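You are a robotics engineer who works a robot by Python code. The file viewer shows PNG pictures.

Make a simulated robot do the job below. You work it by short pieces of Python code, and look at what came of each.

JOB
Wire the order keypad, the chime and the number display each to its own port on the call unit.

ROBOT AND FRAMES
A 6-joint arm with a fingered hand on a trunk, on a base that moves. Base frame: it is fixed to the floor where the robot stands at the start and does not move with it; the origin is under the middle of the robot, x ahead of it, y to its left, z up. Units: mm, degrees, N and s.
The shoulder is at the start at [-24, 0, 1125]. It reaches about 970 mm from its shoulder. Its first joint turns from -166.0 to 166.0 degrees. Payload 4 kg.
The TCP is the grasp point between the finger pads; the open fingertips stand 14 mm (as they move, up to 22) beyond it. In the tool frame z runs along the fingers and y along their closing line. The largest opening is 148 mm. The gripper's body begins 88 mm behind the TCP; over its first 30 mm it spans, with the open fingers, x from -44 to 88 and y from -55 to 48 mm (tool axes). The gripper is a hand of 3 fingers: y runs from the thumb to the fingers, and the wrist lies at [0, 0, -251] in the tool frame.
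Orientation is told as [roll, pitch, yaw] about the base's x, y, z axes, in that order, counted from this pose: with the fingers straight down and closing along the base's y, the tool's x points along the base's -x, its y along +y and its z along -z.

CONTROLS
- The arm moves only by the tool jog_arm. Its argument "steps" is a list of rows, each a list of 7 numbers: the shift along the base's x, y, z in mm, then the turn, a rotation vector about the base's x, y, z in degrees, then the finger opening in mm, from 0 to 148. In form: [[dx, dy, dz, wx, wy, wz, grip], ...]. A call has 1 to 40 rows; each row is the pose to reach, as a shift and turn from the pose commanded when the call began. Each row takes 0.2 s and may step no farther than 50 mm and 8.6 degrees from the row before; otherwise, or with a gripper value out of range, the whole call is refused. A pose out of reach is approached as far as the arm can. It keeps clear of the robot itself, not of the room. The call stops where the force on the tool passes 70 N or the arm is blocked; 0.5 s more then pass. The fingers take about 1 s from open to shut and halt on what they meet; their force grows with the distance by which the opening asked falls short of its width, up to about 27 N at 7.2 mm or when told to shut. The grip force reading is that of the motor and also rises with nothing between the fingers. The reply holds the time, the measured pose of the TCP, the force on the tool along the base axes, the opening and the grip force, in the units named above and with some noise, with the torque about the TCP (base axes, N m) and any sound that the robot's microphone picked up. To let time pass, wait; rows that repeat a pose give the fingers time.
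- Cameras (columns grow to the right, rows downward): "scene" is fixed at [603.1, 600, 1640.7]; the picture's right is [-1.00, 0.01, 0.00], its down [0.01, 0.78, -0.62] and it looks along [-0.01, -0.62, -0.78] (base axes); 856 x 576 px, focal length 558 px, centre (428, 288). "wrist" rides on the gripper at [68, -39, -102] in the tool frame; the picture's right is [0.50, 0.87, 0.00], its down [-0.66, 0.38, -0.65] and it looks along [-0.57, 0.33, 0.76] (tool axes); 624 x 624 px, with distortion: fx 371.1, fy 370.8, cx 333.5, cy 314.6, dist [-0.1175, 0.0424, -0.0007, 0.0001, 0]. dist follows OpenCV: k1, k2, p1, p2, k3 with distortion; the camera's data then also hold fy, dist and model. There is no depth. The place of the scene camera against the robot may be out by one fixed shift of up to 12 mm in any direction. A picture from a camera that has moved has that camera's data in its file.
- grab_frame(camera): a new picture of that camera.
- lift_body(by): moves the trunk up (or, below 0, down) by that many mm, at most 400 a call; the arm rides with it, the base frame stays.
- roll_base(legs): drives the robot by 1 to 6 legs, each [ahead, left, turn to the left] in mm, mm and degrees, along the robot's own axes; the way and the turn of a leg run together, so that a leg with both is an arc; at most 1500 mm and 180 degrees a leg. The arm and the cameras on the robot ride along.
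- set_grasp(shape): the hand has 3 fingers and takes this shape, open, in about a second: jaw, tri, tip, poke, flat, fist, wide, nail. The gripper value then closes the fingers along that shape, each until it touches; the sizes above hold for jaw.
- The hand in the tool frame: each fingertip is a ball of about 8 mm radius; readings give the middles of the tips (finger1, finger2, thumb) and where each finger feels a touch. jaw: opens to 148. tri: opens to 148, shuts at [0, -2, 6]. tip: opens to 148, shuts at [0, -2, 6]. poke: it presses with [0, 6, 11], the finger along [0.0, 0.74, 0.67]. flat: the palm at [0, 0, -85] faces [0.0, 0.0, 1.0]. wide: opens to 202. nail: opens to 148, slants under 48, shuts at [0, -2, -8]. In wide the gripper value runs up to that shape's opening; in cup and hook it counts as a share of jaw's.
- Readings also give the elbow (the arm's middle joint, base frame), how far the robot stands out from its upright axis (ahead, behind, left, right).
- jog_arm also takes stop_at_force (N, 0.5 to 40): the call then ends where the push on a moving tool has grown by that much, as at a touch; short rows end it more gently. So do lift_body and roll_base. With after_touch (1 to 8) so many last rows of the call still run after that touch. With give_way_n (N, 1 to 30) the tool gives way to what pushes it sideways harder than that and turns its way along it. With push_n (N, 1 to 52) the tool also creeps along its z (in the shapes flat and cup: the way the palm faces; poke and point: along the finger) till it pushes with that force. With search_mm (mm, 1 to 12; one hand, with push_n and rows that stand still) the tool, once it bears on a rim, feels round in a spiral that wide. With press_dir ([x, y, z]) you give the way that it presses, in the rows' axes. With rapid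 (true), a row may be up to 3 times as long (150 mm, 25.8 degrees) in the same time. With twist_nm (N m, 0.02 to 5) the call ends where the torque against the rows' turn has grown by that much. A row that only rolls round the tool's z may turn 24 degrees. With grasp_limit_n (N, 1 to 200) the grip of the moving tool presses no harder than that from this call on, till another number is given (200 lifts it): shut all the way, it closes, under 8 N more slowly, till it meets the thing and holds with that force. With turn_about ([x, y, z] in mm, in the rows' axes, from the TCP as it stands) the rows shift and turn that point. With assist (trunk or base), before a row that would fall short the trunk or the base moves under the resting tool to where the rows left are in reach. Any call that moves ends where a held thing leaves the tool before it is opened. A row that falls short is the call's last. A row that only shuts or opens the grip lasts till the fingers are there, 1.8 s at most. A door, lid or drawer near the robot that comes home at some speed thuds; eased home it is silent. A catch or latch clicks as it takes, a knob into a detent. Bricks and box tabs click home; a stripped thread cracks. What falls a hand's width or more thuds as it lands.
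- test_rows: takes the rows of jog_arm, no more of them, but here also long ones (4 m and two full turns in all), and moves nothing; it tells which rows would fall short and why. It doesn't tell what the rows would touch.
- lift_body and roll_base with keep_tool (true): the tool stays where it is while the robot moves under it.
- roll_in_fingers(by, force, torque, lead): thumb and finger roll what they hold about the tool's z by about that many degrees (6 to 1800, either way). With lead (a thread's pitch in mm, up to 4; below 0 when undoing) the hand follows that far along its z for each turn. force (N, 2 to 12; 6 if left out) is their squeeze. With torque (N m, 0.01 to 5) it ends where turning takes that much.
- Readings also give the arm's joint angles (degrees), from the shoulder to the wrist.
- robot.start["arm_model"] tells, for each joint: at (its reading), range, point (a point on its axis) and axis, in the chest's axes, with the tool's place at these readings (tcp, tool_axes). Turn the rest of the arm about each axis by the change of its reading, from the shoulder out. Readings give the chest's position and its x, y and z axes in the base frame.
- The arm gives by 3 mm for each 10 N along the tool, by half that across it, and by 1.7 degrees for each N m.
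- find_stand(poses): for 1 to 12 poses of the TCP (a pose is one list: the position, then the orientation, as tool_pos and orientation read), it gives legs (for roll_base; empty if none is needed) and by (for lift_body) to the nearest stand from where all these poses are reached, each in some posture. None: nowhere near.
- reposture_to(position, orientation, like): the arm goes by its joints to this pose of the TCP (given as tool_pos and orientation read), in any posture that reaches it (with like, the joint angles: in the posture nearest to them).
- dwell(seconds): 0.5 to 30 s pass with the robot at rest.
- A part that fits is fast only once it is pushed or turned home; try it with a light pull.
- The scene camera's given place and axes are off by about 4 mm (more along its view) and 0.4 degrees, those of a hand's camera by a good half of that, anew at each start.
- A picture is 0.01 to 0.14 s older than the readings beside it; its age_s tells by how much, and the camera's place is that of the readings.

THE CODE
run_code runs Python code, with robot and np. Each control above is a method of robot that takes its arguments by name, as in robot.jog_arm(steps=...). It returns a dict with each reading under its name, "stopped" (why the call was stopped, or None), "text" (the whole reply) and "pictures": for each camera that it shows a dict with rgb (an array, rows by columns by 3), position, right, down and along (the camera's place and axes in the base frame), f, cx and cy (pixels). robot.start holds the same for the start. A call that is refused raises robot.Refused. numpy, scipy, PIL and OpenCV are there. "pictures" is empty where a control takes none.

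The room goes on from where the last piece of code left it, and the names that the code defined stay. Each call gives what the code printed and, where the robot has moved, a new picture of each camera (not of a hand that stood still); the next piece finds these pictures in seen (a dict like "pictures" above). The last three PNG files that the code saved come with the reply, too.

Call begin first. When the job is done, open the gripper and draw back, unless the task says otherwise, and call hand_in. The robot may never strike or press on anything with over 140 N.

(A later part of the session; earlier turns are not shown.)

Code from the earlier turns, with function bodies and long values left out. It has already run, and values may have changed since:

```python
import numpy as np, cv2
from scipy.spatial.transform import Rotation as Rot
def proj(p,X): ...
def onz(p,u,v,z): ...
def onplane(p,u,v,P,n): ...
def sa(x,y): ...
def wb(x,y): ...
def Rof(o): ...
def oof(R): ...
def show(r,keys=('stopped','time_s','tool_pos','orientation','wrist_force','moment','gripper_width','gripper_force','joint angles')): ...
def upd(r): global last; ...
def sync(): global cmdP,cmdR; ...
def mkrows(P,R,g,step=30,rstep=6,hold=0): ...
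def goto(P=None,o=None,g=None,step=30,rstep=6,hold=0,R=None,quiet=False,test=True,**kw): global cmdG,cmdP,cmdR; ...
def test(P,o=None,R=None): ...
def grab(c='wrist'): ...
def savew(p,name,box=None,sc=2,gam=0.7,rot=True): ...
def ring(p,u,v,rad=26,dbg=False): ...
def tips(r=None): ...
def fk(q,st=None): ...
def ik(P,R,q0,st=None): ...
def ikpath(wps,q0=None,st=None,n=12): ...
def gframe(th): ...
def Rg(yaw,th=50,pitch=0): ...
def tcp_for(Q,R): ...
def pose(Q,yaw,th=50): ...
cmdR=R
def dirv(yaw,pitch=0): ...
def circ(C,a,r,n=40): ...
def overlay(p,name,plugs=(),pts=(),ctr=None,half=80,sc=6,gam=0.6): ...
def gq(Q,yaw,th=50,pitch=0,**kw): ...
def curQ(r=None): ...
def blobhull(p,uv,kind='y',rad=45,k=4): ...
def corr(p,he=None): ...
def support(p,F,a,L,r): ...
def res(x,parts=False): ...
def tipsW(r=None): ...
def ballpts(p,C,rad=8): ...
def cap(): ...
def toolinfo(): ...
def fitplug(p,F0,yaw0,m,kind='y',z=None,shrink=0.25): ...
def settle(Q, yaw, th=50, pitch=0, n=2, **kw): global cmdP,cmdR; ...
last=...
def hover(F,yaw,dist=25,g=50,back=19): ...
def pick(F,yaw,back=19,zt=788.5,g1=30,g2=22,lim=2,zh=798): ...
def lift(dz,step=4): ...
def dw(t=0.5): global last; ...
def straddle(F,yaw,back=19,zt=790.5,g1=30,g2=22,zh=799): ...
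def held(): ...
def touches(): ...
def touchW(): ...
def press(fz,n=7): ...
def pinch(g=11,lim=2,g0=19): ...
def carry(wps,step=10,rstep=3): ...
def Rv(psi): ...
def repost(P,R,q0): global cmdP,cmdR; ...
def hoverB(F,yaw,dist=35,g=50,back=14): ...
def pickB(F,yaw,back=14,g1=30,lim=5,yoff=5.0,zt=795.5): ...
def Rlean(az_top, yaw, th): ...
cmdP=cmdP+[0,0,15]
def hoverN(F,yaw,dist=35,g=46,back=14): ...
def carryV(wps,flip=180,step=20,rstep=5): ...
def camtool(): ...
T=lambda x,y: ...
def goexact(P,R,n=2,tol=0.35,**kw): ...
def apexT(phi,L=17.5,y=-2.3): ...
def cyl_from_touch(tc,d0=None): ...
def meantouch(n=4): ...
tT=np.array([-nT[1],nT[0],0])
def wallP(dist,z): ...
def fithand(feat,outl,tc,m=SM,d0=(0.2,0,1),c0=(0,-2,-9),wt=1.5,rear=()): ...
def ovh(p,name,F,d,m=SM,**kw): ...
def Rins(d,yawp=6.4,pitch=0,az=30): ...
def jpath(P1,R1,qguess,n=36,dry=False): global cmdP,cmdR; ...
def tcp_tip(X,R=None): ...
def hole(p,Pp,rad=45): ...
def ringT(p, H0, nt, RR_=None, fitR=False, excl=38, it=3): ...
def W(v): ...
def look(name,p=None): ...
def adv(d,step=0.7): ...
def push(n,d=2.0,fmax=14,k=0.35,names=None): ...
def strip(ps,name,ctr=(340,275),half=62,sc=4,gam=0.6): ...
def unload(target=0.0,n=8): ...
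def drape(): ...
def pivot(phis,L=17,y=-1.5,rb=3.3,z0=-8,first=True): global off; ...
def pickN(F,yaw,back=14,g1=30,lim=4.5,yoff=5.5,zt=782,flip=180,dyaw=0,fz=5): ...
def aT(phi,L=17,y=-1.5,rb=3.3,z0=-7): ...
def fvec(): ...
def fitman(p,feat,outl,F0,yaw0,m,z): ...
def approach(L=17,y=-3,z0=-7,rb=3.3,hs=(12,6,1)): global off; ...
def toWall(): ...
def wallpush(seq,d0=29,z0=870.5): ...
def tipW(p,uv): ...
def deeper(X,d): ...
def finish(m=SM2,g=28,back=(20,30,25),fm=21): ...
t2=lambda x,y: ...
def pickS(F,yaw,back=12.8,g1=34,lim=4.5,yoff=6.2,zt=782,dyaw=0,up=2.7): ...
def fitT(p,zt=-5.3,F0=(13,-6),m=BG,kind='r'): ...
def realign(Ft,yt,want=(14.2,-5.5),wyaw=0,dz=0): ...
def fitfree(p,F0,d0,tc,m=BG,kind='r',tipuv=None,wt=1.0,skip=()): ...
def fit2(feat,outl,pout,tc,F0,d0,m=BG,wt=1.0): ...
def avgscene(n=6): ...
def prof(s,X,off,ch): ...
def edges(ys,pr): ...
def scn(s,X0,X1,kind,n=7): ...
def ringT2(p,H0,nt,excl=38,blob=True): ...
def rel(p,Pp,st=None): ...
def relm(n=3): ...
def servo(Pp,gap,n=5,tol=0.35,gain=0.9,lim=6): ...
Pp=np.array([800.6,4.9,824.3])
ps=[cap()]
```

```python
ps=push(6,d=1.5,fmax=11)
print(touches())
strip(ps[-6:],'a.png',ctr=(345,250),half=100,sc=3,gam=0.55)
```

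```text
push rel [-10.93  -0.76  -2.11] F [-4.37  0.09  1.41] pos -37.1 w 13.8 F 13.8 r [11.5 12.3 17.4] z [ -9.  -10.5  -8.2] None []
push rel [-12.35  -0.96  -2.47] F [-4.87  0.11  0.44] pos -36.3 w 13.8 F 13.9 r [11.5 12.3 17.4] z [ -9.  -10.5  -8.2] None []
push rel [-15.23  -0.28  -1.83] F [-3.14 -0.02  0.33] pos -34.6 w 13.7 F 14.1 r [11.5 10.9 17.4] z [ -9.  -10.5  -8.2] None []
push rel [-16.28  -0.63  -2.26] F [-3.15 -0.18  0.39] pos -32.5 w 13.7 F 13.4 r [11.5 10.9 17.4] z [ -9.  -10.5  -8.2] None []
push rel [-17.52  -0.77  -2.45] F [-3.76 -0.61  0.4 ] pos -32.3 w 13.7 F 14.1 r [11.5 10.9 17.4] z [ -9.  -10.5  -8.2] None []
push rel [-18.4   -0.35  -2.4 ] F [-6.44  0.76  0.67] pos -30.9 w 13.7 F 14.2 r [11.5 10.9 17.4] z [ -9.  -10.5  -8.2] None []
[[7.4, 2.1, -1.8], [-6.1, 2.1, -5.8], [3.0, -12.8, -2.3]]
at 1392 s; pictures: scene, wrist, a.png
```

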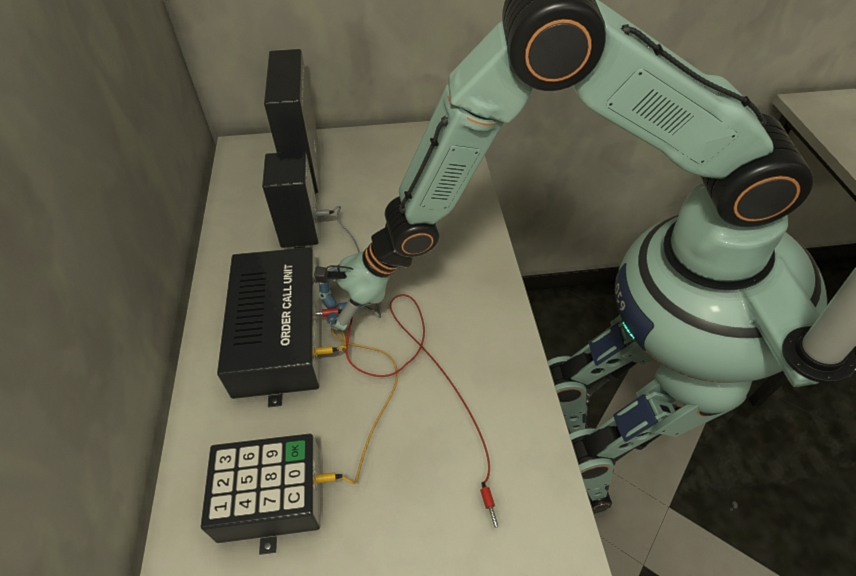

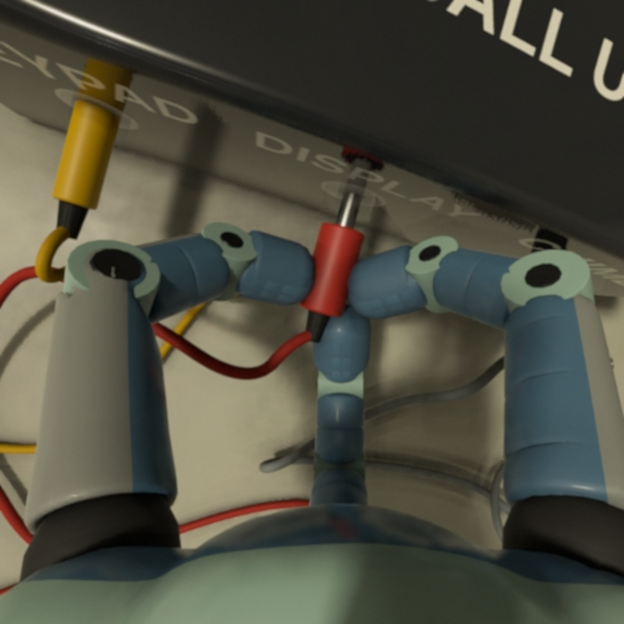

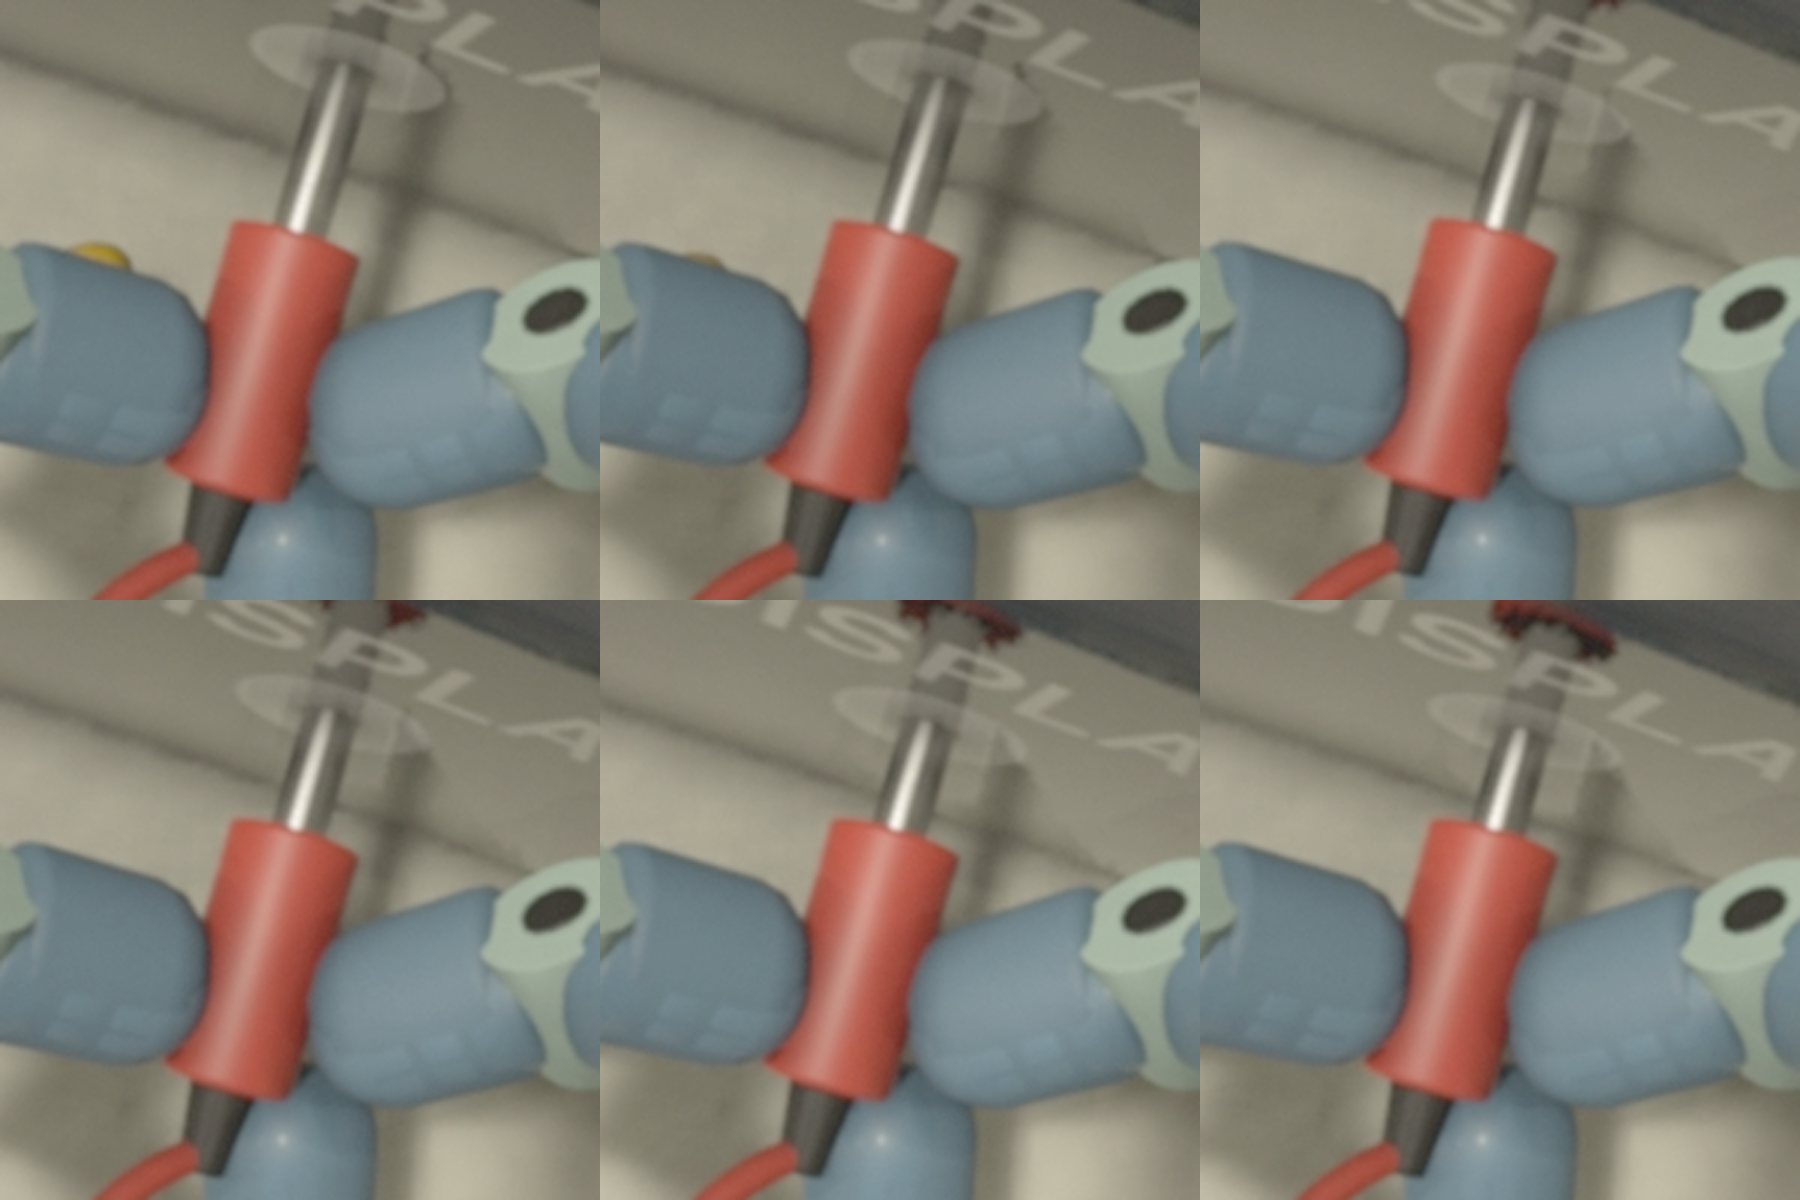

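```python
ps=push(6,d=1.5,fmax=14)
print(touches())
strip(ps[-6:],'a.png',ctr=(355,250),half=100,sc=3,gam=0.55)
```

```text
push rel [-19.03  -0.21  -2.62] F [-6.99  0.34 -0.18] pos -30.2 w 13.9 F 14.0 r [11.5 10.9 17.4] z [ -9.  -10.5  -8.2] None []
push rel [-19.57  -0.63  -2.82] F [-9.38  0.01 -0.33] pos -29.7 w 14.0 F 14.2 r [11.5 10.9 17.4] z [ -9.  -10.5  -8.2] None []
push rel [-20.59  -0.75  -2.06] F [-11.29  -0.42   0.4 ] pos -29.0 w 14.2 F 13.6 r [11.5 12.3 17.4] z [-9.  -9.5 -8.2] None []
push rel [-20.81  -0.82  -2.38] F [-12.15  -0.31  -0.4 ] pos -28.7 w 14.2 F 14.3 r [11.5 12.3 17.4] z [-9.  -9.5 -8.2] None []
push rel [-32.04   6.43  17.06] F [-8.78 -0.22 -0.19] pos -25.5 w 14.2 F 14.1 r [11.5 11.7 17.4] z [-9.  -8.8 -8.2] None []
push rel [-28.11 -10.    -1.59] F [-8.41 -0.21  1.46] pos -24.3 w 14.2 F 13.4 r [11.5 11.7 17.4] z [-9.  -8.8 -8.2] None []
[[6.1, 2.2, -2.1], [-5.6, 2.1, -7.0], [2.6, -12.7, -2.8]]
at 1400 s; pictures: scene, wrist, a.png
```

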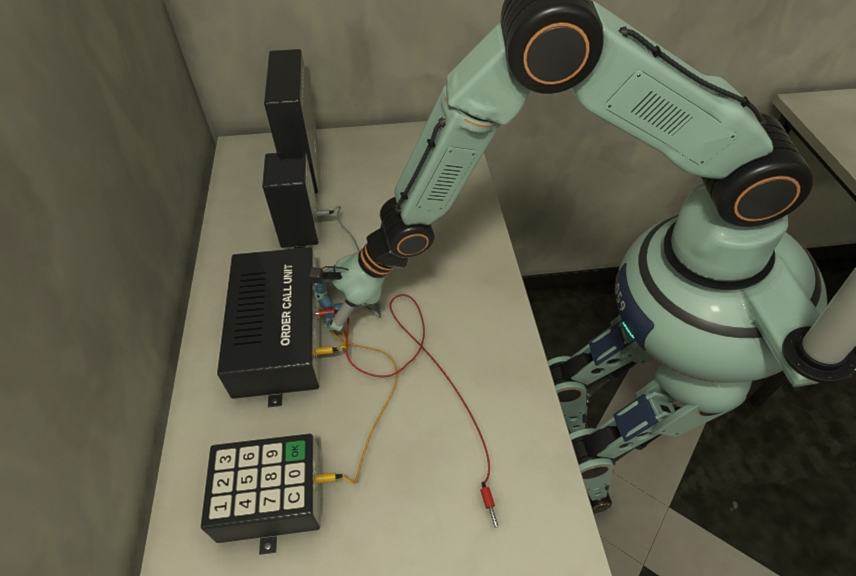

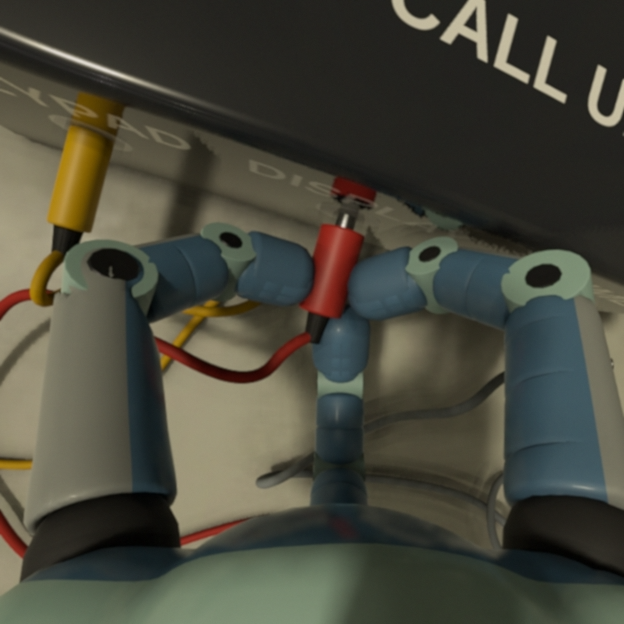

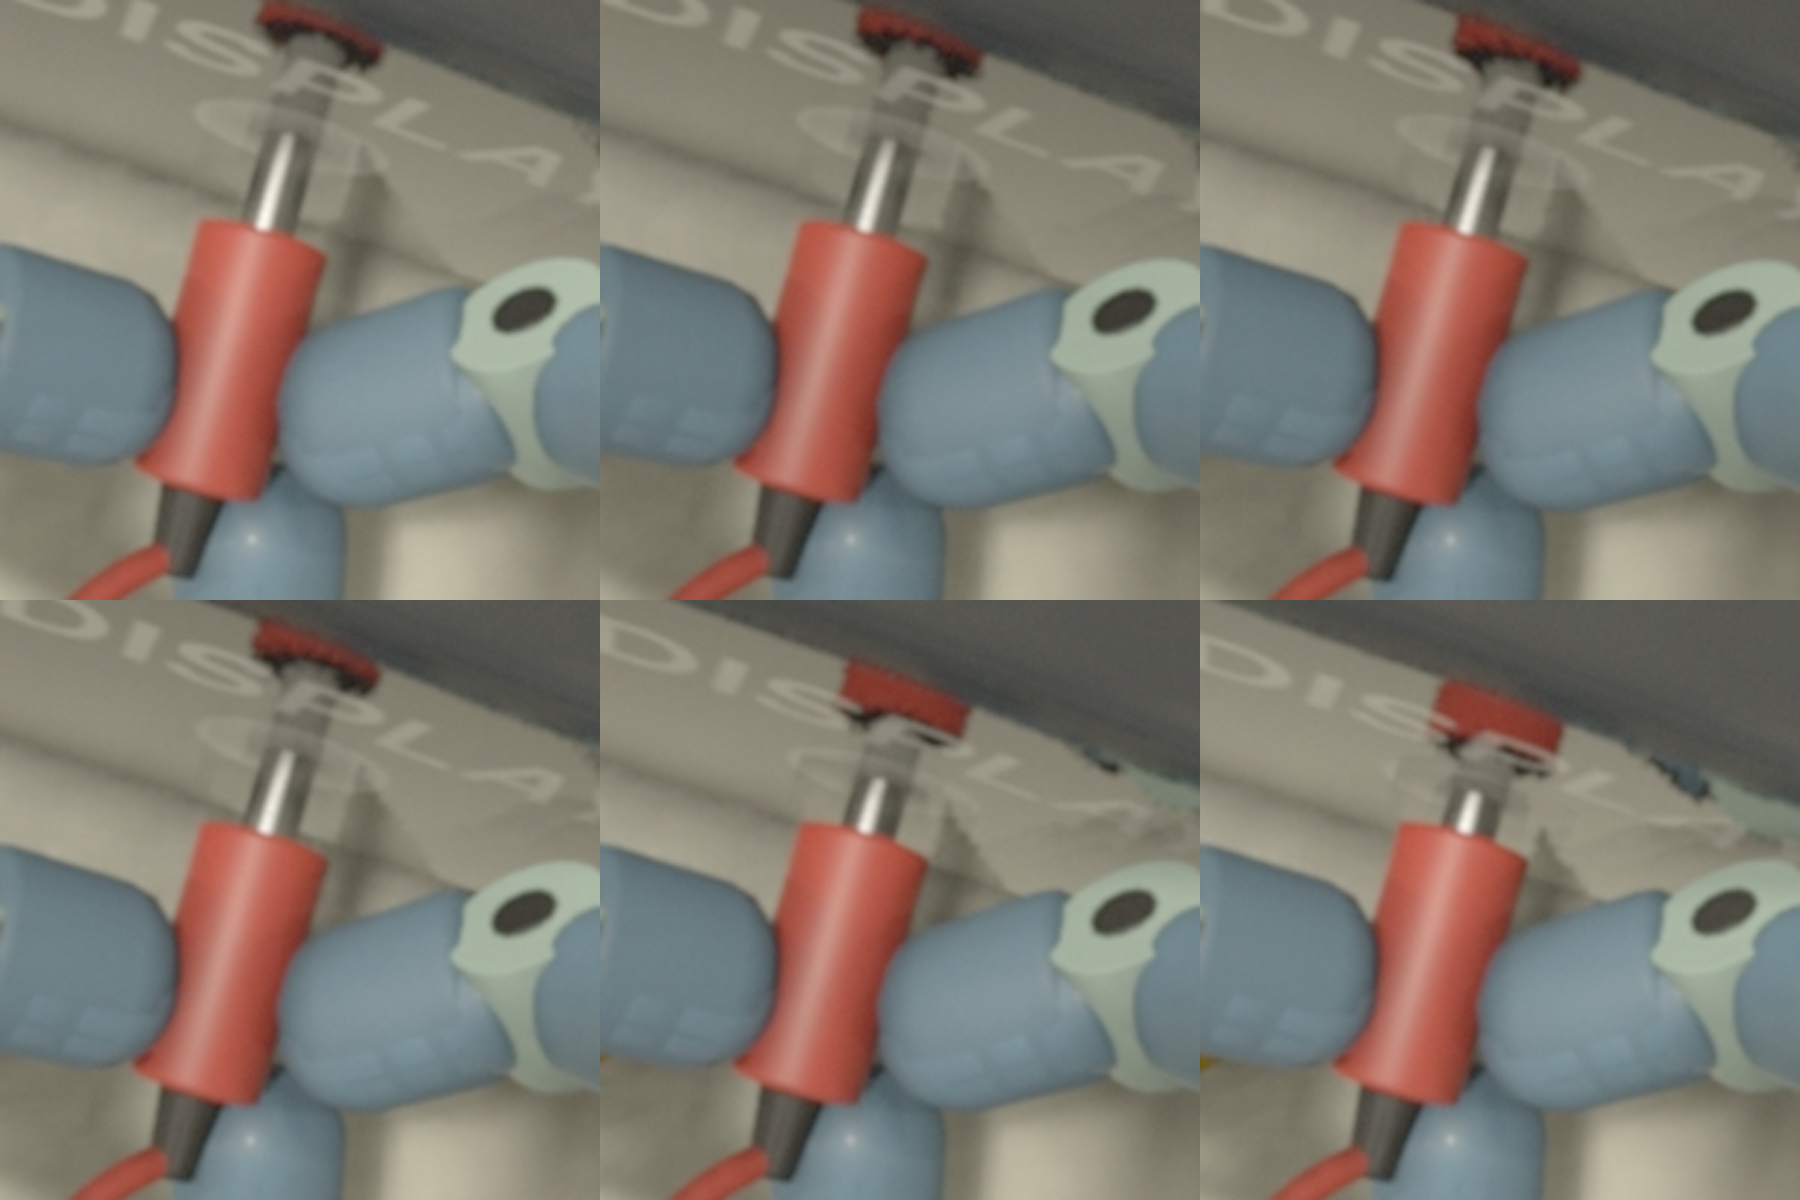

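```python
unload(n=8);p0=cap()
goto(g=19,hold=4,quiet=True);print(tips(),touches(),fvec());p1=cap()
piv=np.array([-1.0,-3.5,-7.0])
Pw=cmdP+cmdR@piv
R2=Rot.from_rotvec(-13*tT,degrees=True).as_matrix()@cmdR
print('tool z',cmdR[:,2],'->',R2[:,2])
assert R2[2,2]>cmdR[2,2]
r=goto(Pw-R2@piv,R=R2,rstep=1.5,step=1,hold=3,quiet=True,stop_at_force=4);print(r['stopped'],last['joint angles'],tips(),touches(),fvec());p2=cap()
strip([p0,p1,p2],'a.png',ctr=(355,260),half=100,sc=3,gam=0.55)
```

```text
unload [ 0.27 -0.24 -0.51] -23.6
w 17.3 F 0.1 r [15.5 13.5 18.8] z [-7.9 -9.2 -7.5] [None, None, [-0.4, -12.4, -5.9]] [-0.13 -0.02  0.18]
tool z [ 0.58  0.05 -0.81] -> [ 0.75  0.07 -0.66]
None [6.7, 46.7, 0.0, 112.6, -8.7, -36.0, 103.1] w 17.6 F 0.0 r [14.5 14.  18.8] z [-7.6 -8.6 -7.5] [None, None, None] [0.01 0.31 0.01]
at 1409 s; pictures: scene, wrist, a.png
```

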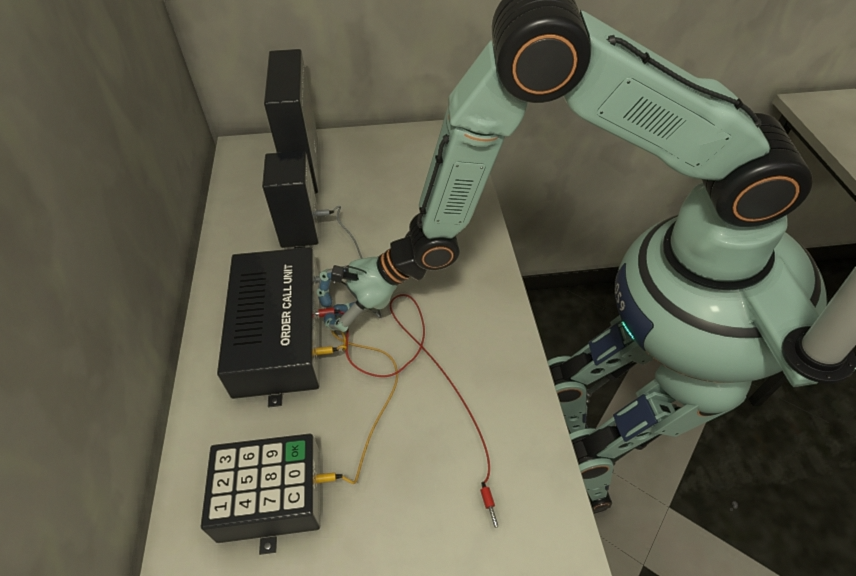

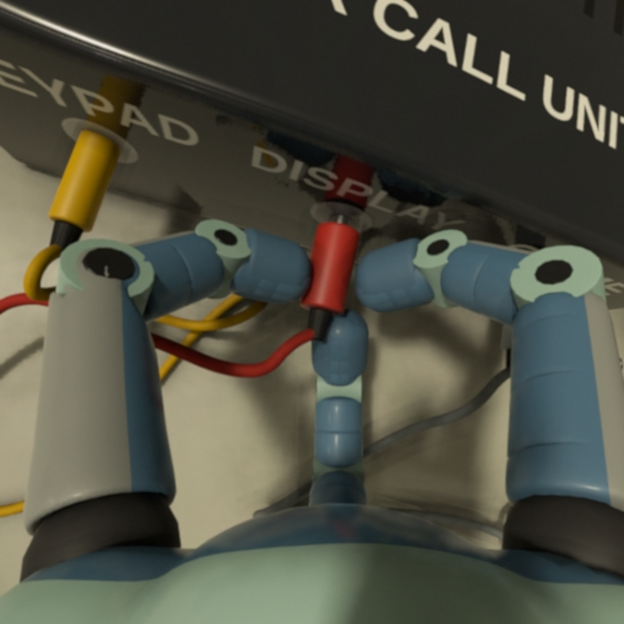

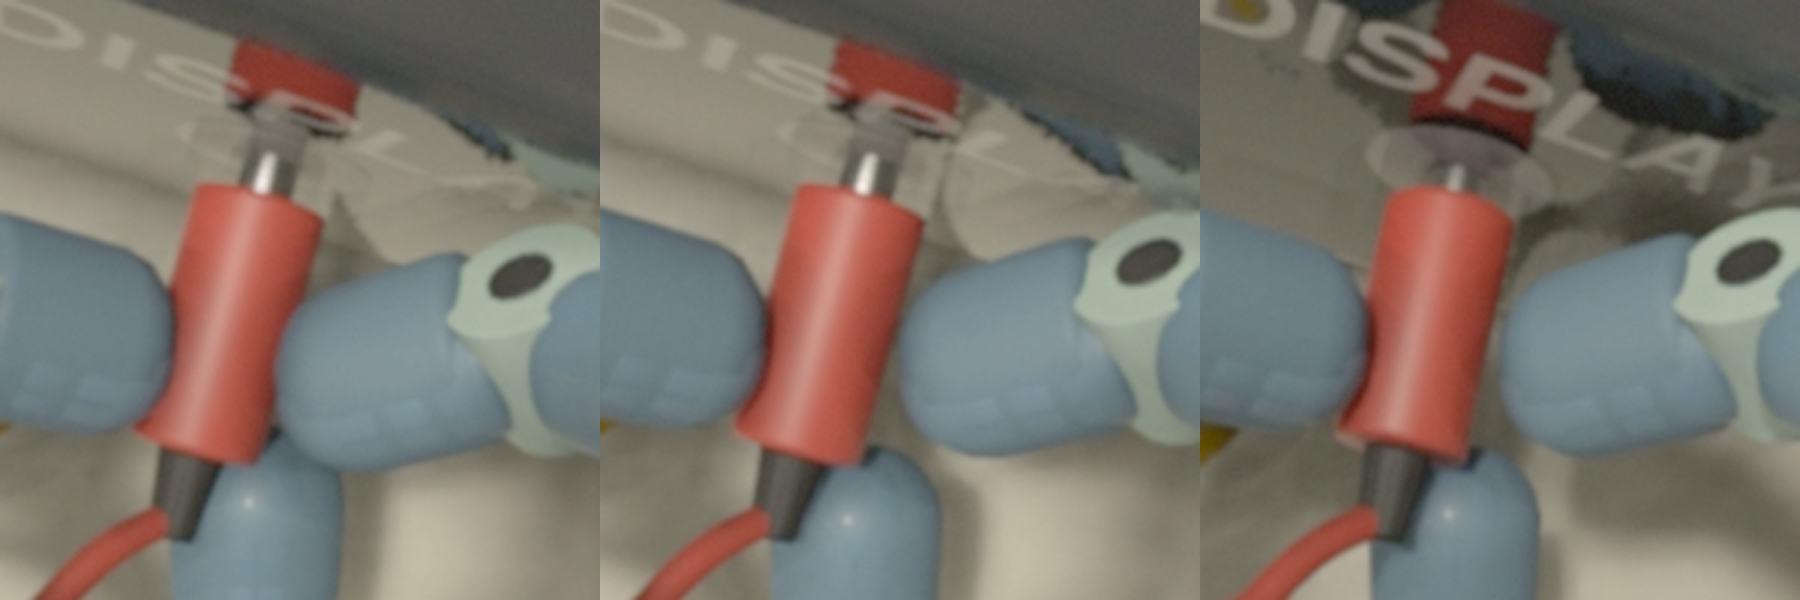

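```python
goto(cmdP+W([0,0.9,0]),step=1,hold=2,quiet=True)
goto(g=0,hold=8,quiet=True,grasp_limit_n=5);dw(0.5);print(tips(),touches(),fvec());ps=[cap()]
goto(hold=4,quiet=True,grasp_limit_n=14);dw(0.5);print(tips(),touches(),fvec());ps.append(cap())
ps+=push(7,d=1.5,fmax=15)
print(touches())
strip(ps[:2]+ps[-4:],'a.png',ctr=(355,250),half=100,sc=3,gam=0.55)
```

```text
w 13.7 F 3.5 r [13.5 13.7 17.3] z [-8.2 -9.2 -8. ] [[7.9, 1.2, -0.1], [-8.2, 2.3, -7.4], [1.8, -10.9, -3.9]] [-0.34  0.09  1.1 ]
w 13.3 F 10.5 r [12.8 12.3 17.3] z [-8.3 -9.  -8. ] [[7.2, 1.1, -0.5], [-6.7, 2.8, -7.1], [2.1, -10.7, -1.7]] [-0.43  0.05  1.36]
push rel [-22.54  -1.08 -16.4 ] F [-2.43  0.18  0.63] pos -23.4 w 12.8 F 14.3 r [12.8 12.3 17.3] z [-8.3 -9.  -8. ] None []
push rel [-22.88  -1.01 -16.42] F [-6.71  1.15  0.98] pos -23.2 w 12.7 F 14.0 r [12.8 12.3 17.3] z [-8.3 -9.  -8. ] None []
push rel [-22.8   -1.42 -17.27] F [-8.81 -0.05  0.34] pos -23.9 w 12.8 F 14.4 r [12.8 12.3 17.3] z [-8.3 -8.3 -8. ] None []
push rel [-24.39  -1.37 -17.05] F [-9.22 -0.91  0.71] pos -21.8 w 12.8 F 14.2 r [12.8 12.3 17.3] z [-8.3 -8.3 -8. ] None []
push rel [-25.79  -0.84 -16.92] F [-9.11 -0.1   0.42] pos -21.1 w 12.8 F 14.1 r [12.8 12.3 17.3] z [-8.3 -8.3 -8. ] None []
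push rel [-29.04  -0.52 -12.14] F [-8.87 -0.56  0.39] pos -18.8 w 12.8 F 14.2 r [12.8 12.3 17.3] z [-8.3 -8.3 -8. ] None []
push rel [-27.61  -1.05 -17.29] F [-11.21   0.62   0.13] pos -18.5 w 12.8 F 14.2 r [12.8 12.3 17.3] z [-8.3 -8.3 -8. ] None []
[[7.6, 1.2, 0.2], [-6.8, 2.2, -7.1], [1.6, -12.3, -0.5]]
at 1424 s; pictures: scene, wrist, a.png
```

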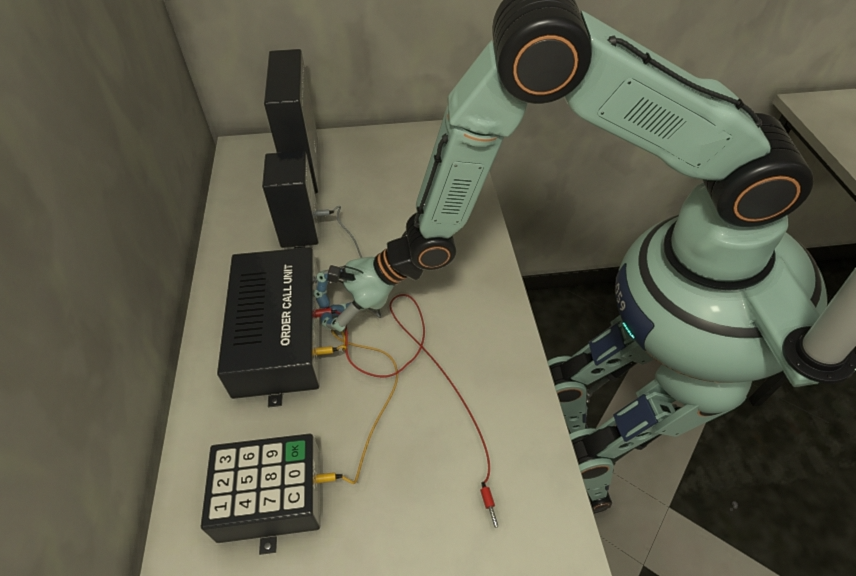

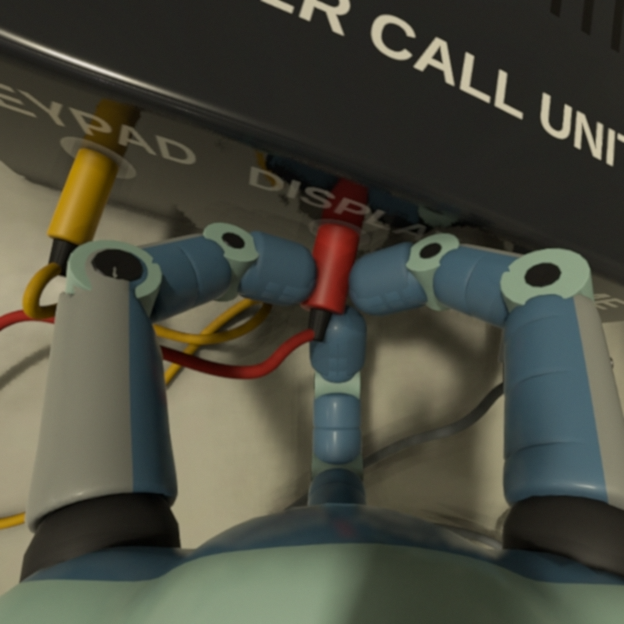

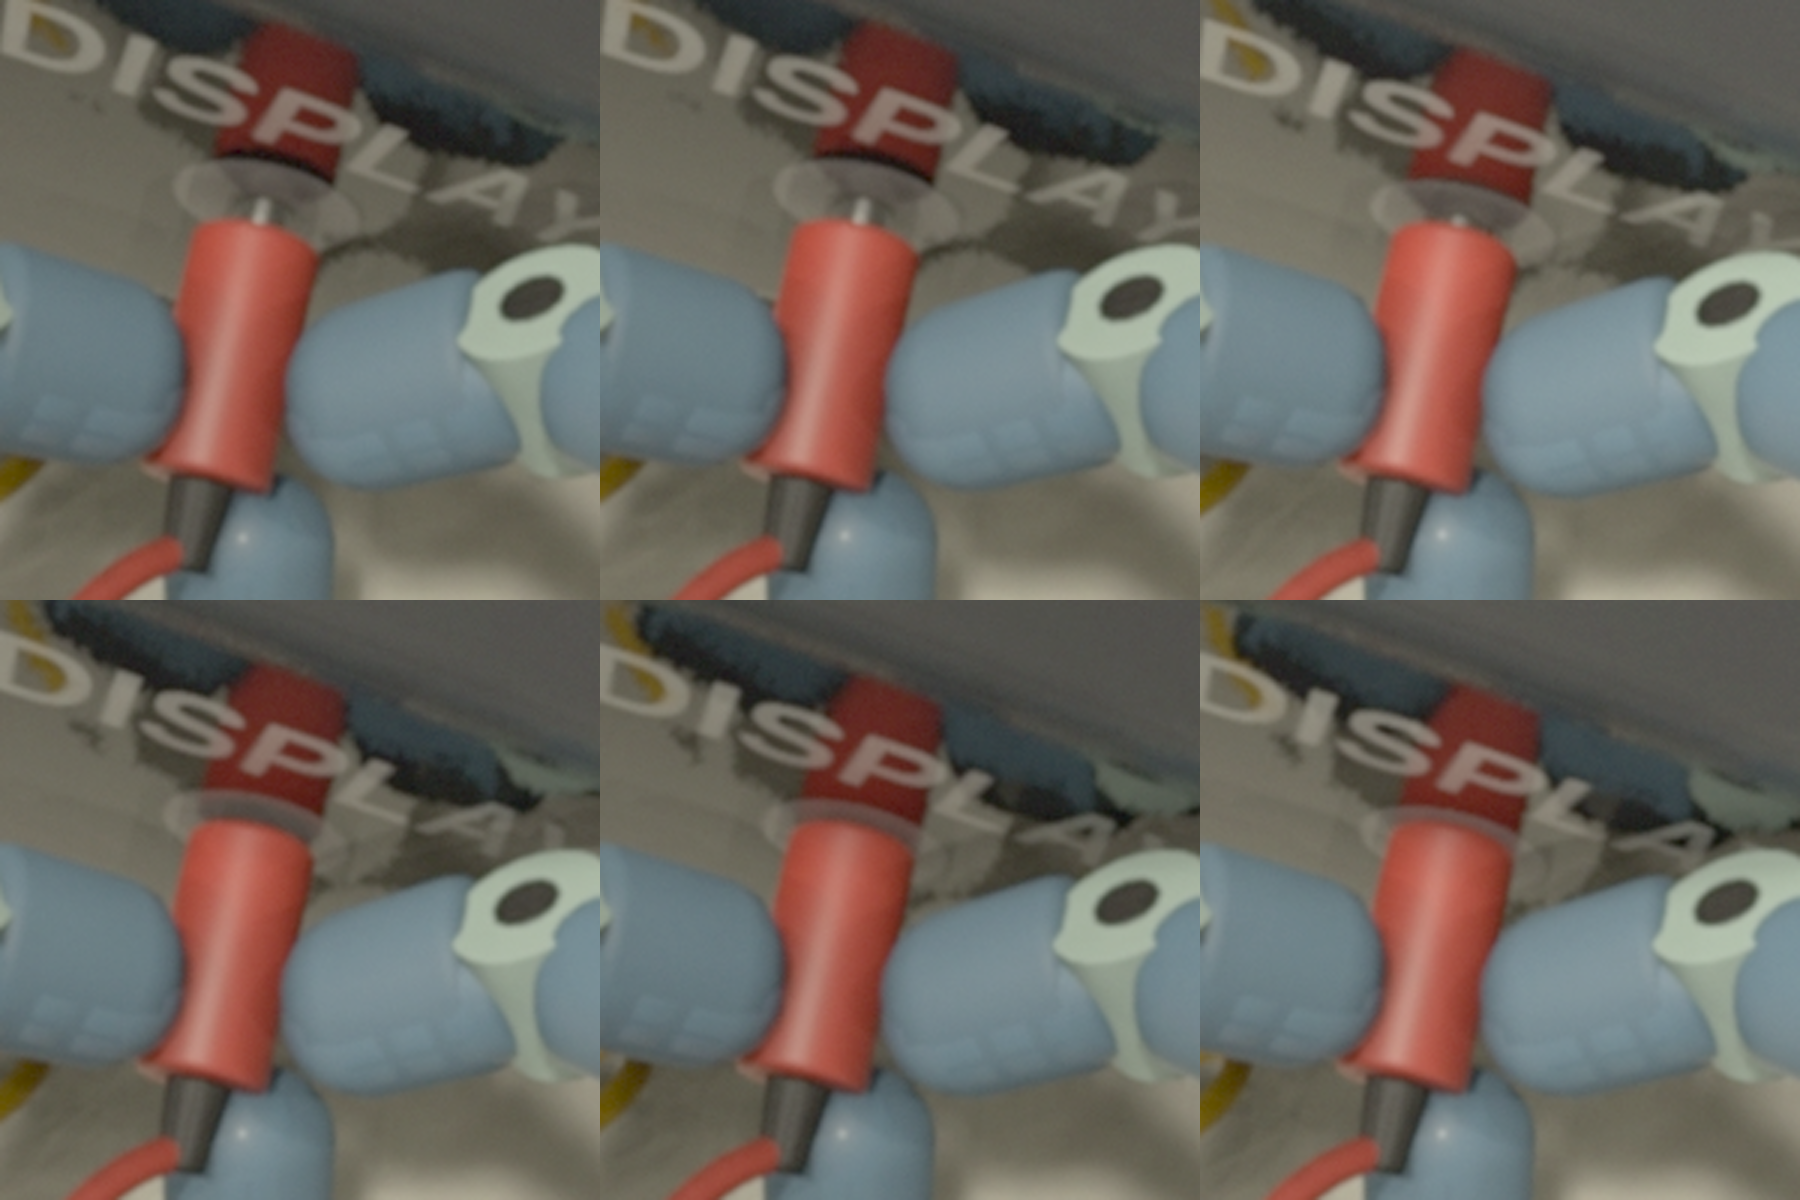

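```python
ps2=push(4,d=1.3,fmax=17)
print(touches())
strip(ps[-1:]+ps2,'a.png',ctr=(355,230),half=60,sc=5,gam=0.55)
```

```text
push rel [-28.6   -0.87 -15.36] F [-13.52  -0.66   0.41] pos -18.4 w 12.9 F 14.2 r [12.8 12.3 17.3] z [-8.3 -8.3 -8. ] None []
push rel [-27.8   -1.05 -17.51] F [-15.89  -0.45   0.41] pos -18.2 w 12.9 F 13.9 r [12.8 12.3 17.3] z [-8.3 -8.3 -8. ] None []
push rel [-29.19  -1.29 -17.98] F [-17.52   0.42   2.06] pos -16.9 w 13.7 F 13.9 r [11.  14.2 17.3] z [ -9.1 -10.   -8. ] None []
[[6.4, 2.2, -0.7], [-8.0, 2.8, -6.9], [1.3, -12.0, -2.8]]
at 1428 s; pictures: scene, wrist, a.png
```

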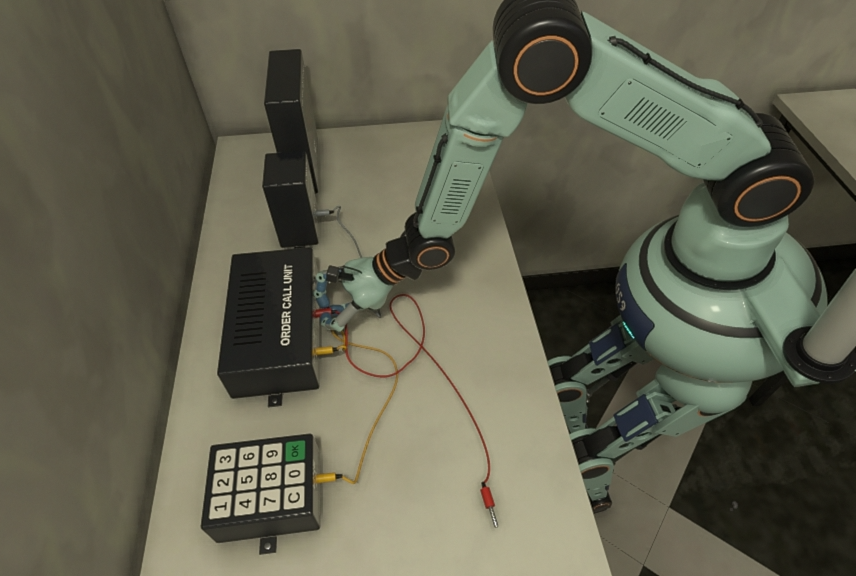

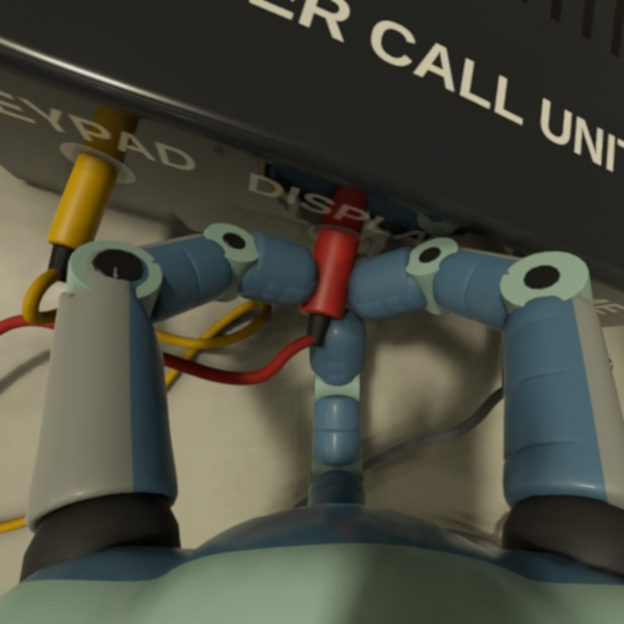

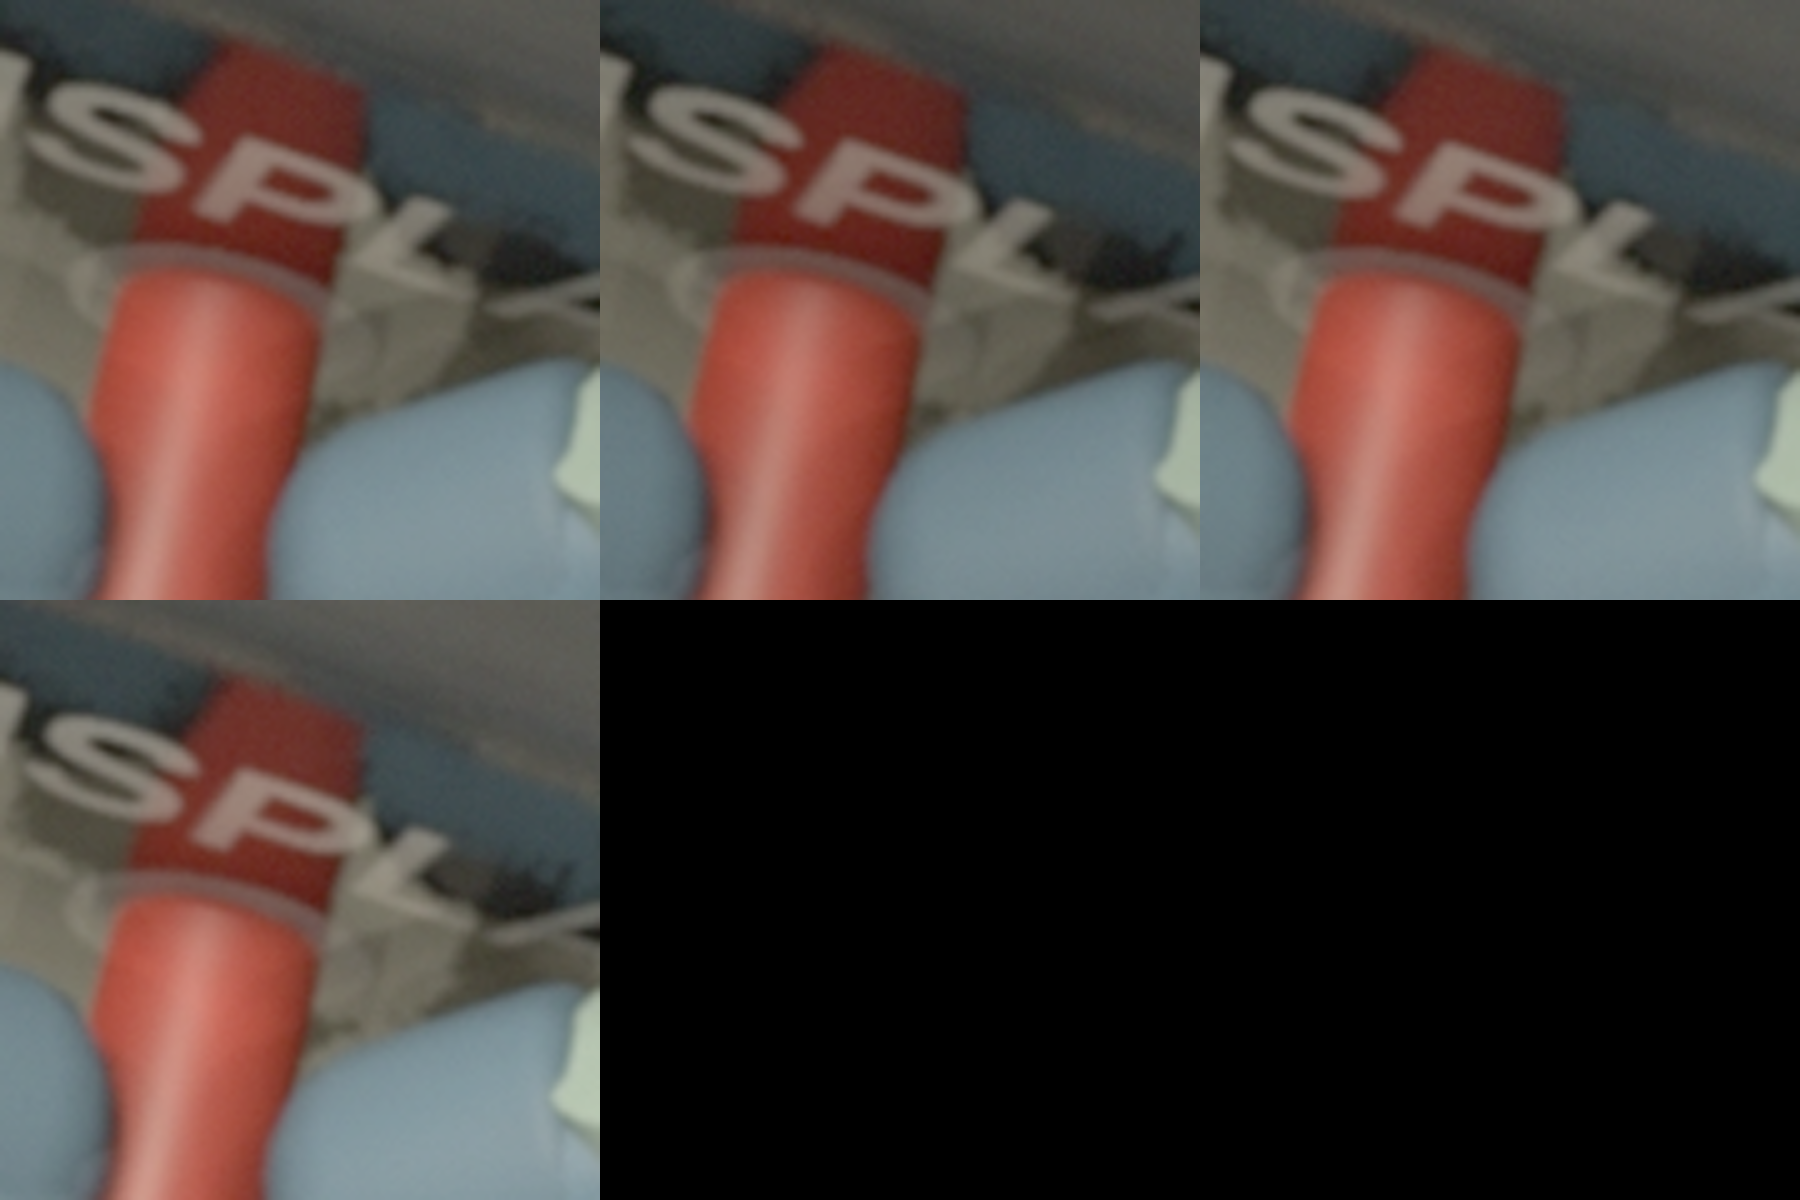

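```python
unload(n=10);pa=cap();unload(2.5,n=4);pb=cap();unload()
goto(g=28,hold=4,quiet=True);print(fvec(),tips(),touches())
r=goto(cmdP-cmdR[:,2]*8,step=3,hold=2,quiet=True,stop_at_force=3);print(r['stopped'],last['wrist_force'],touches())
goto(g=40,hold=2,quiet=True)
r=goto(cmdP-cmdR[:,2]*25+[0,0,5],step=5,hold=2,quiet=True,stop_at_force=3);print(r['stopped'],last['wrist_force'],touches())
pc=cap()
strip([pa,pb],'a.png',ctr=(355,230),half=60,sc=5,gam=0.55)
overlay(pc,'b.png',ctr=proj(pc,Pp),half=80,sc=6,gam=0.5)
```

```text
unload [ 2.62 -0.4  -0.41] -18.3
unload [ 2.62 -0.4  -0.41] -18.3
unload [ 0.22 -0.49 -0.17] -18.3
[-0.21 -0.04 -0.16] w 28.3 F 0.1 r [21.6 21.9 21.8] z [-9.  -7.9 -8.1] [None, None, None]
None [0.6, -0.4, -0.4] [None, None, None]
None [1.2, -0.5, 0.4] [None, None, None]
at 1446 s; pictures: scene, wrist, a.png, b.png
```

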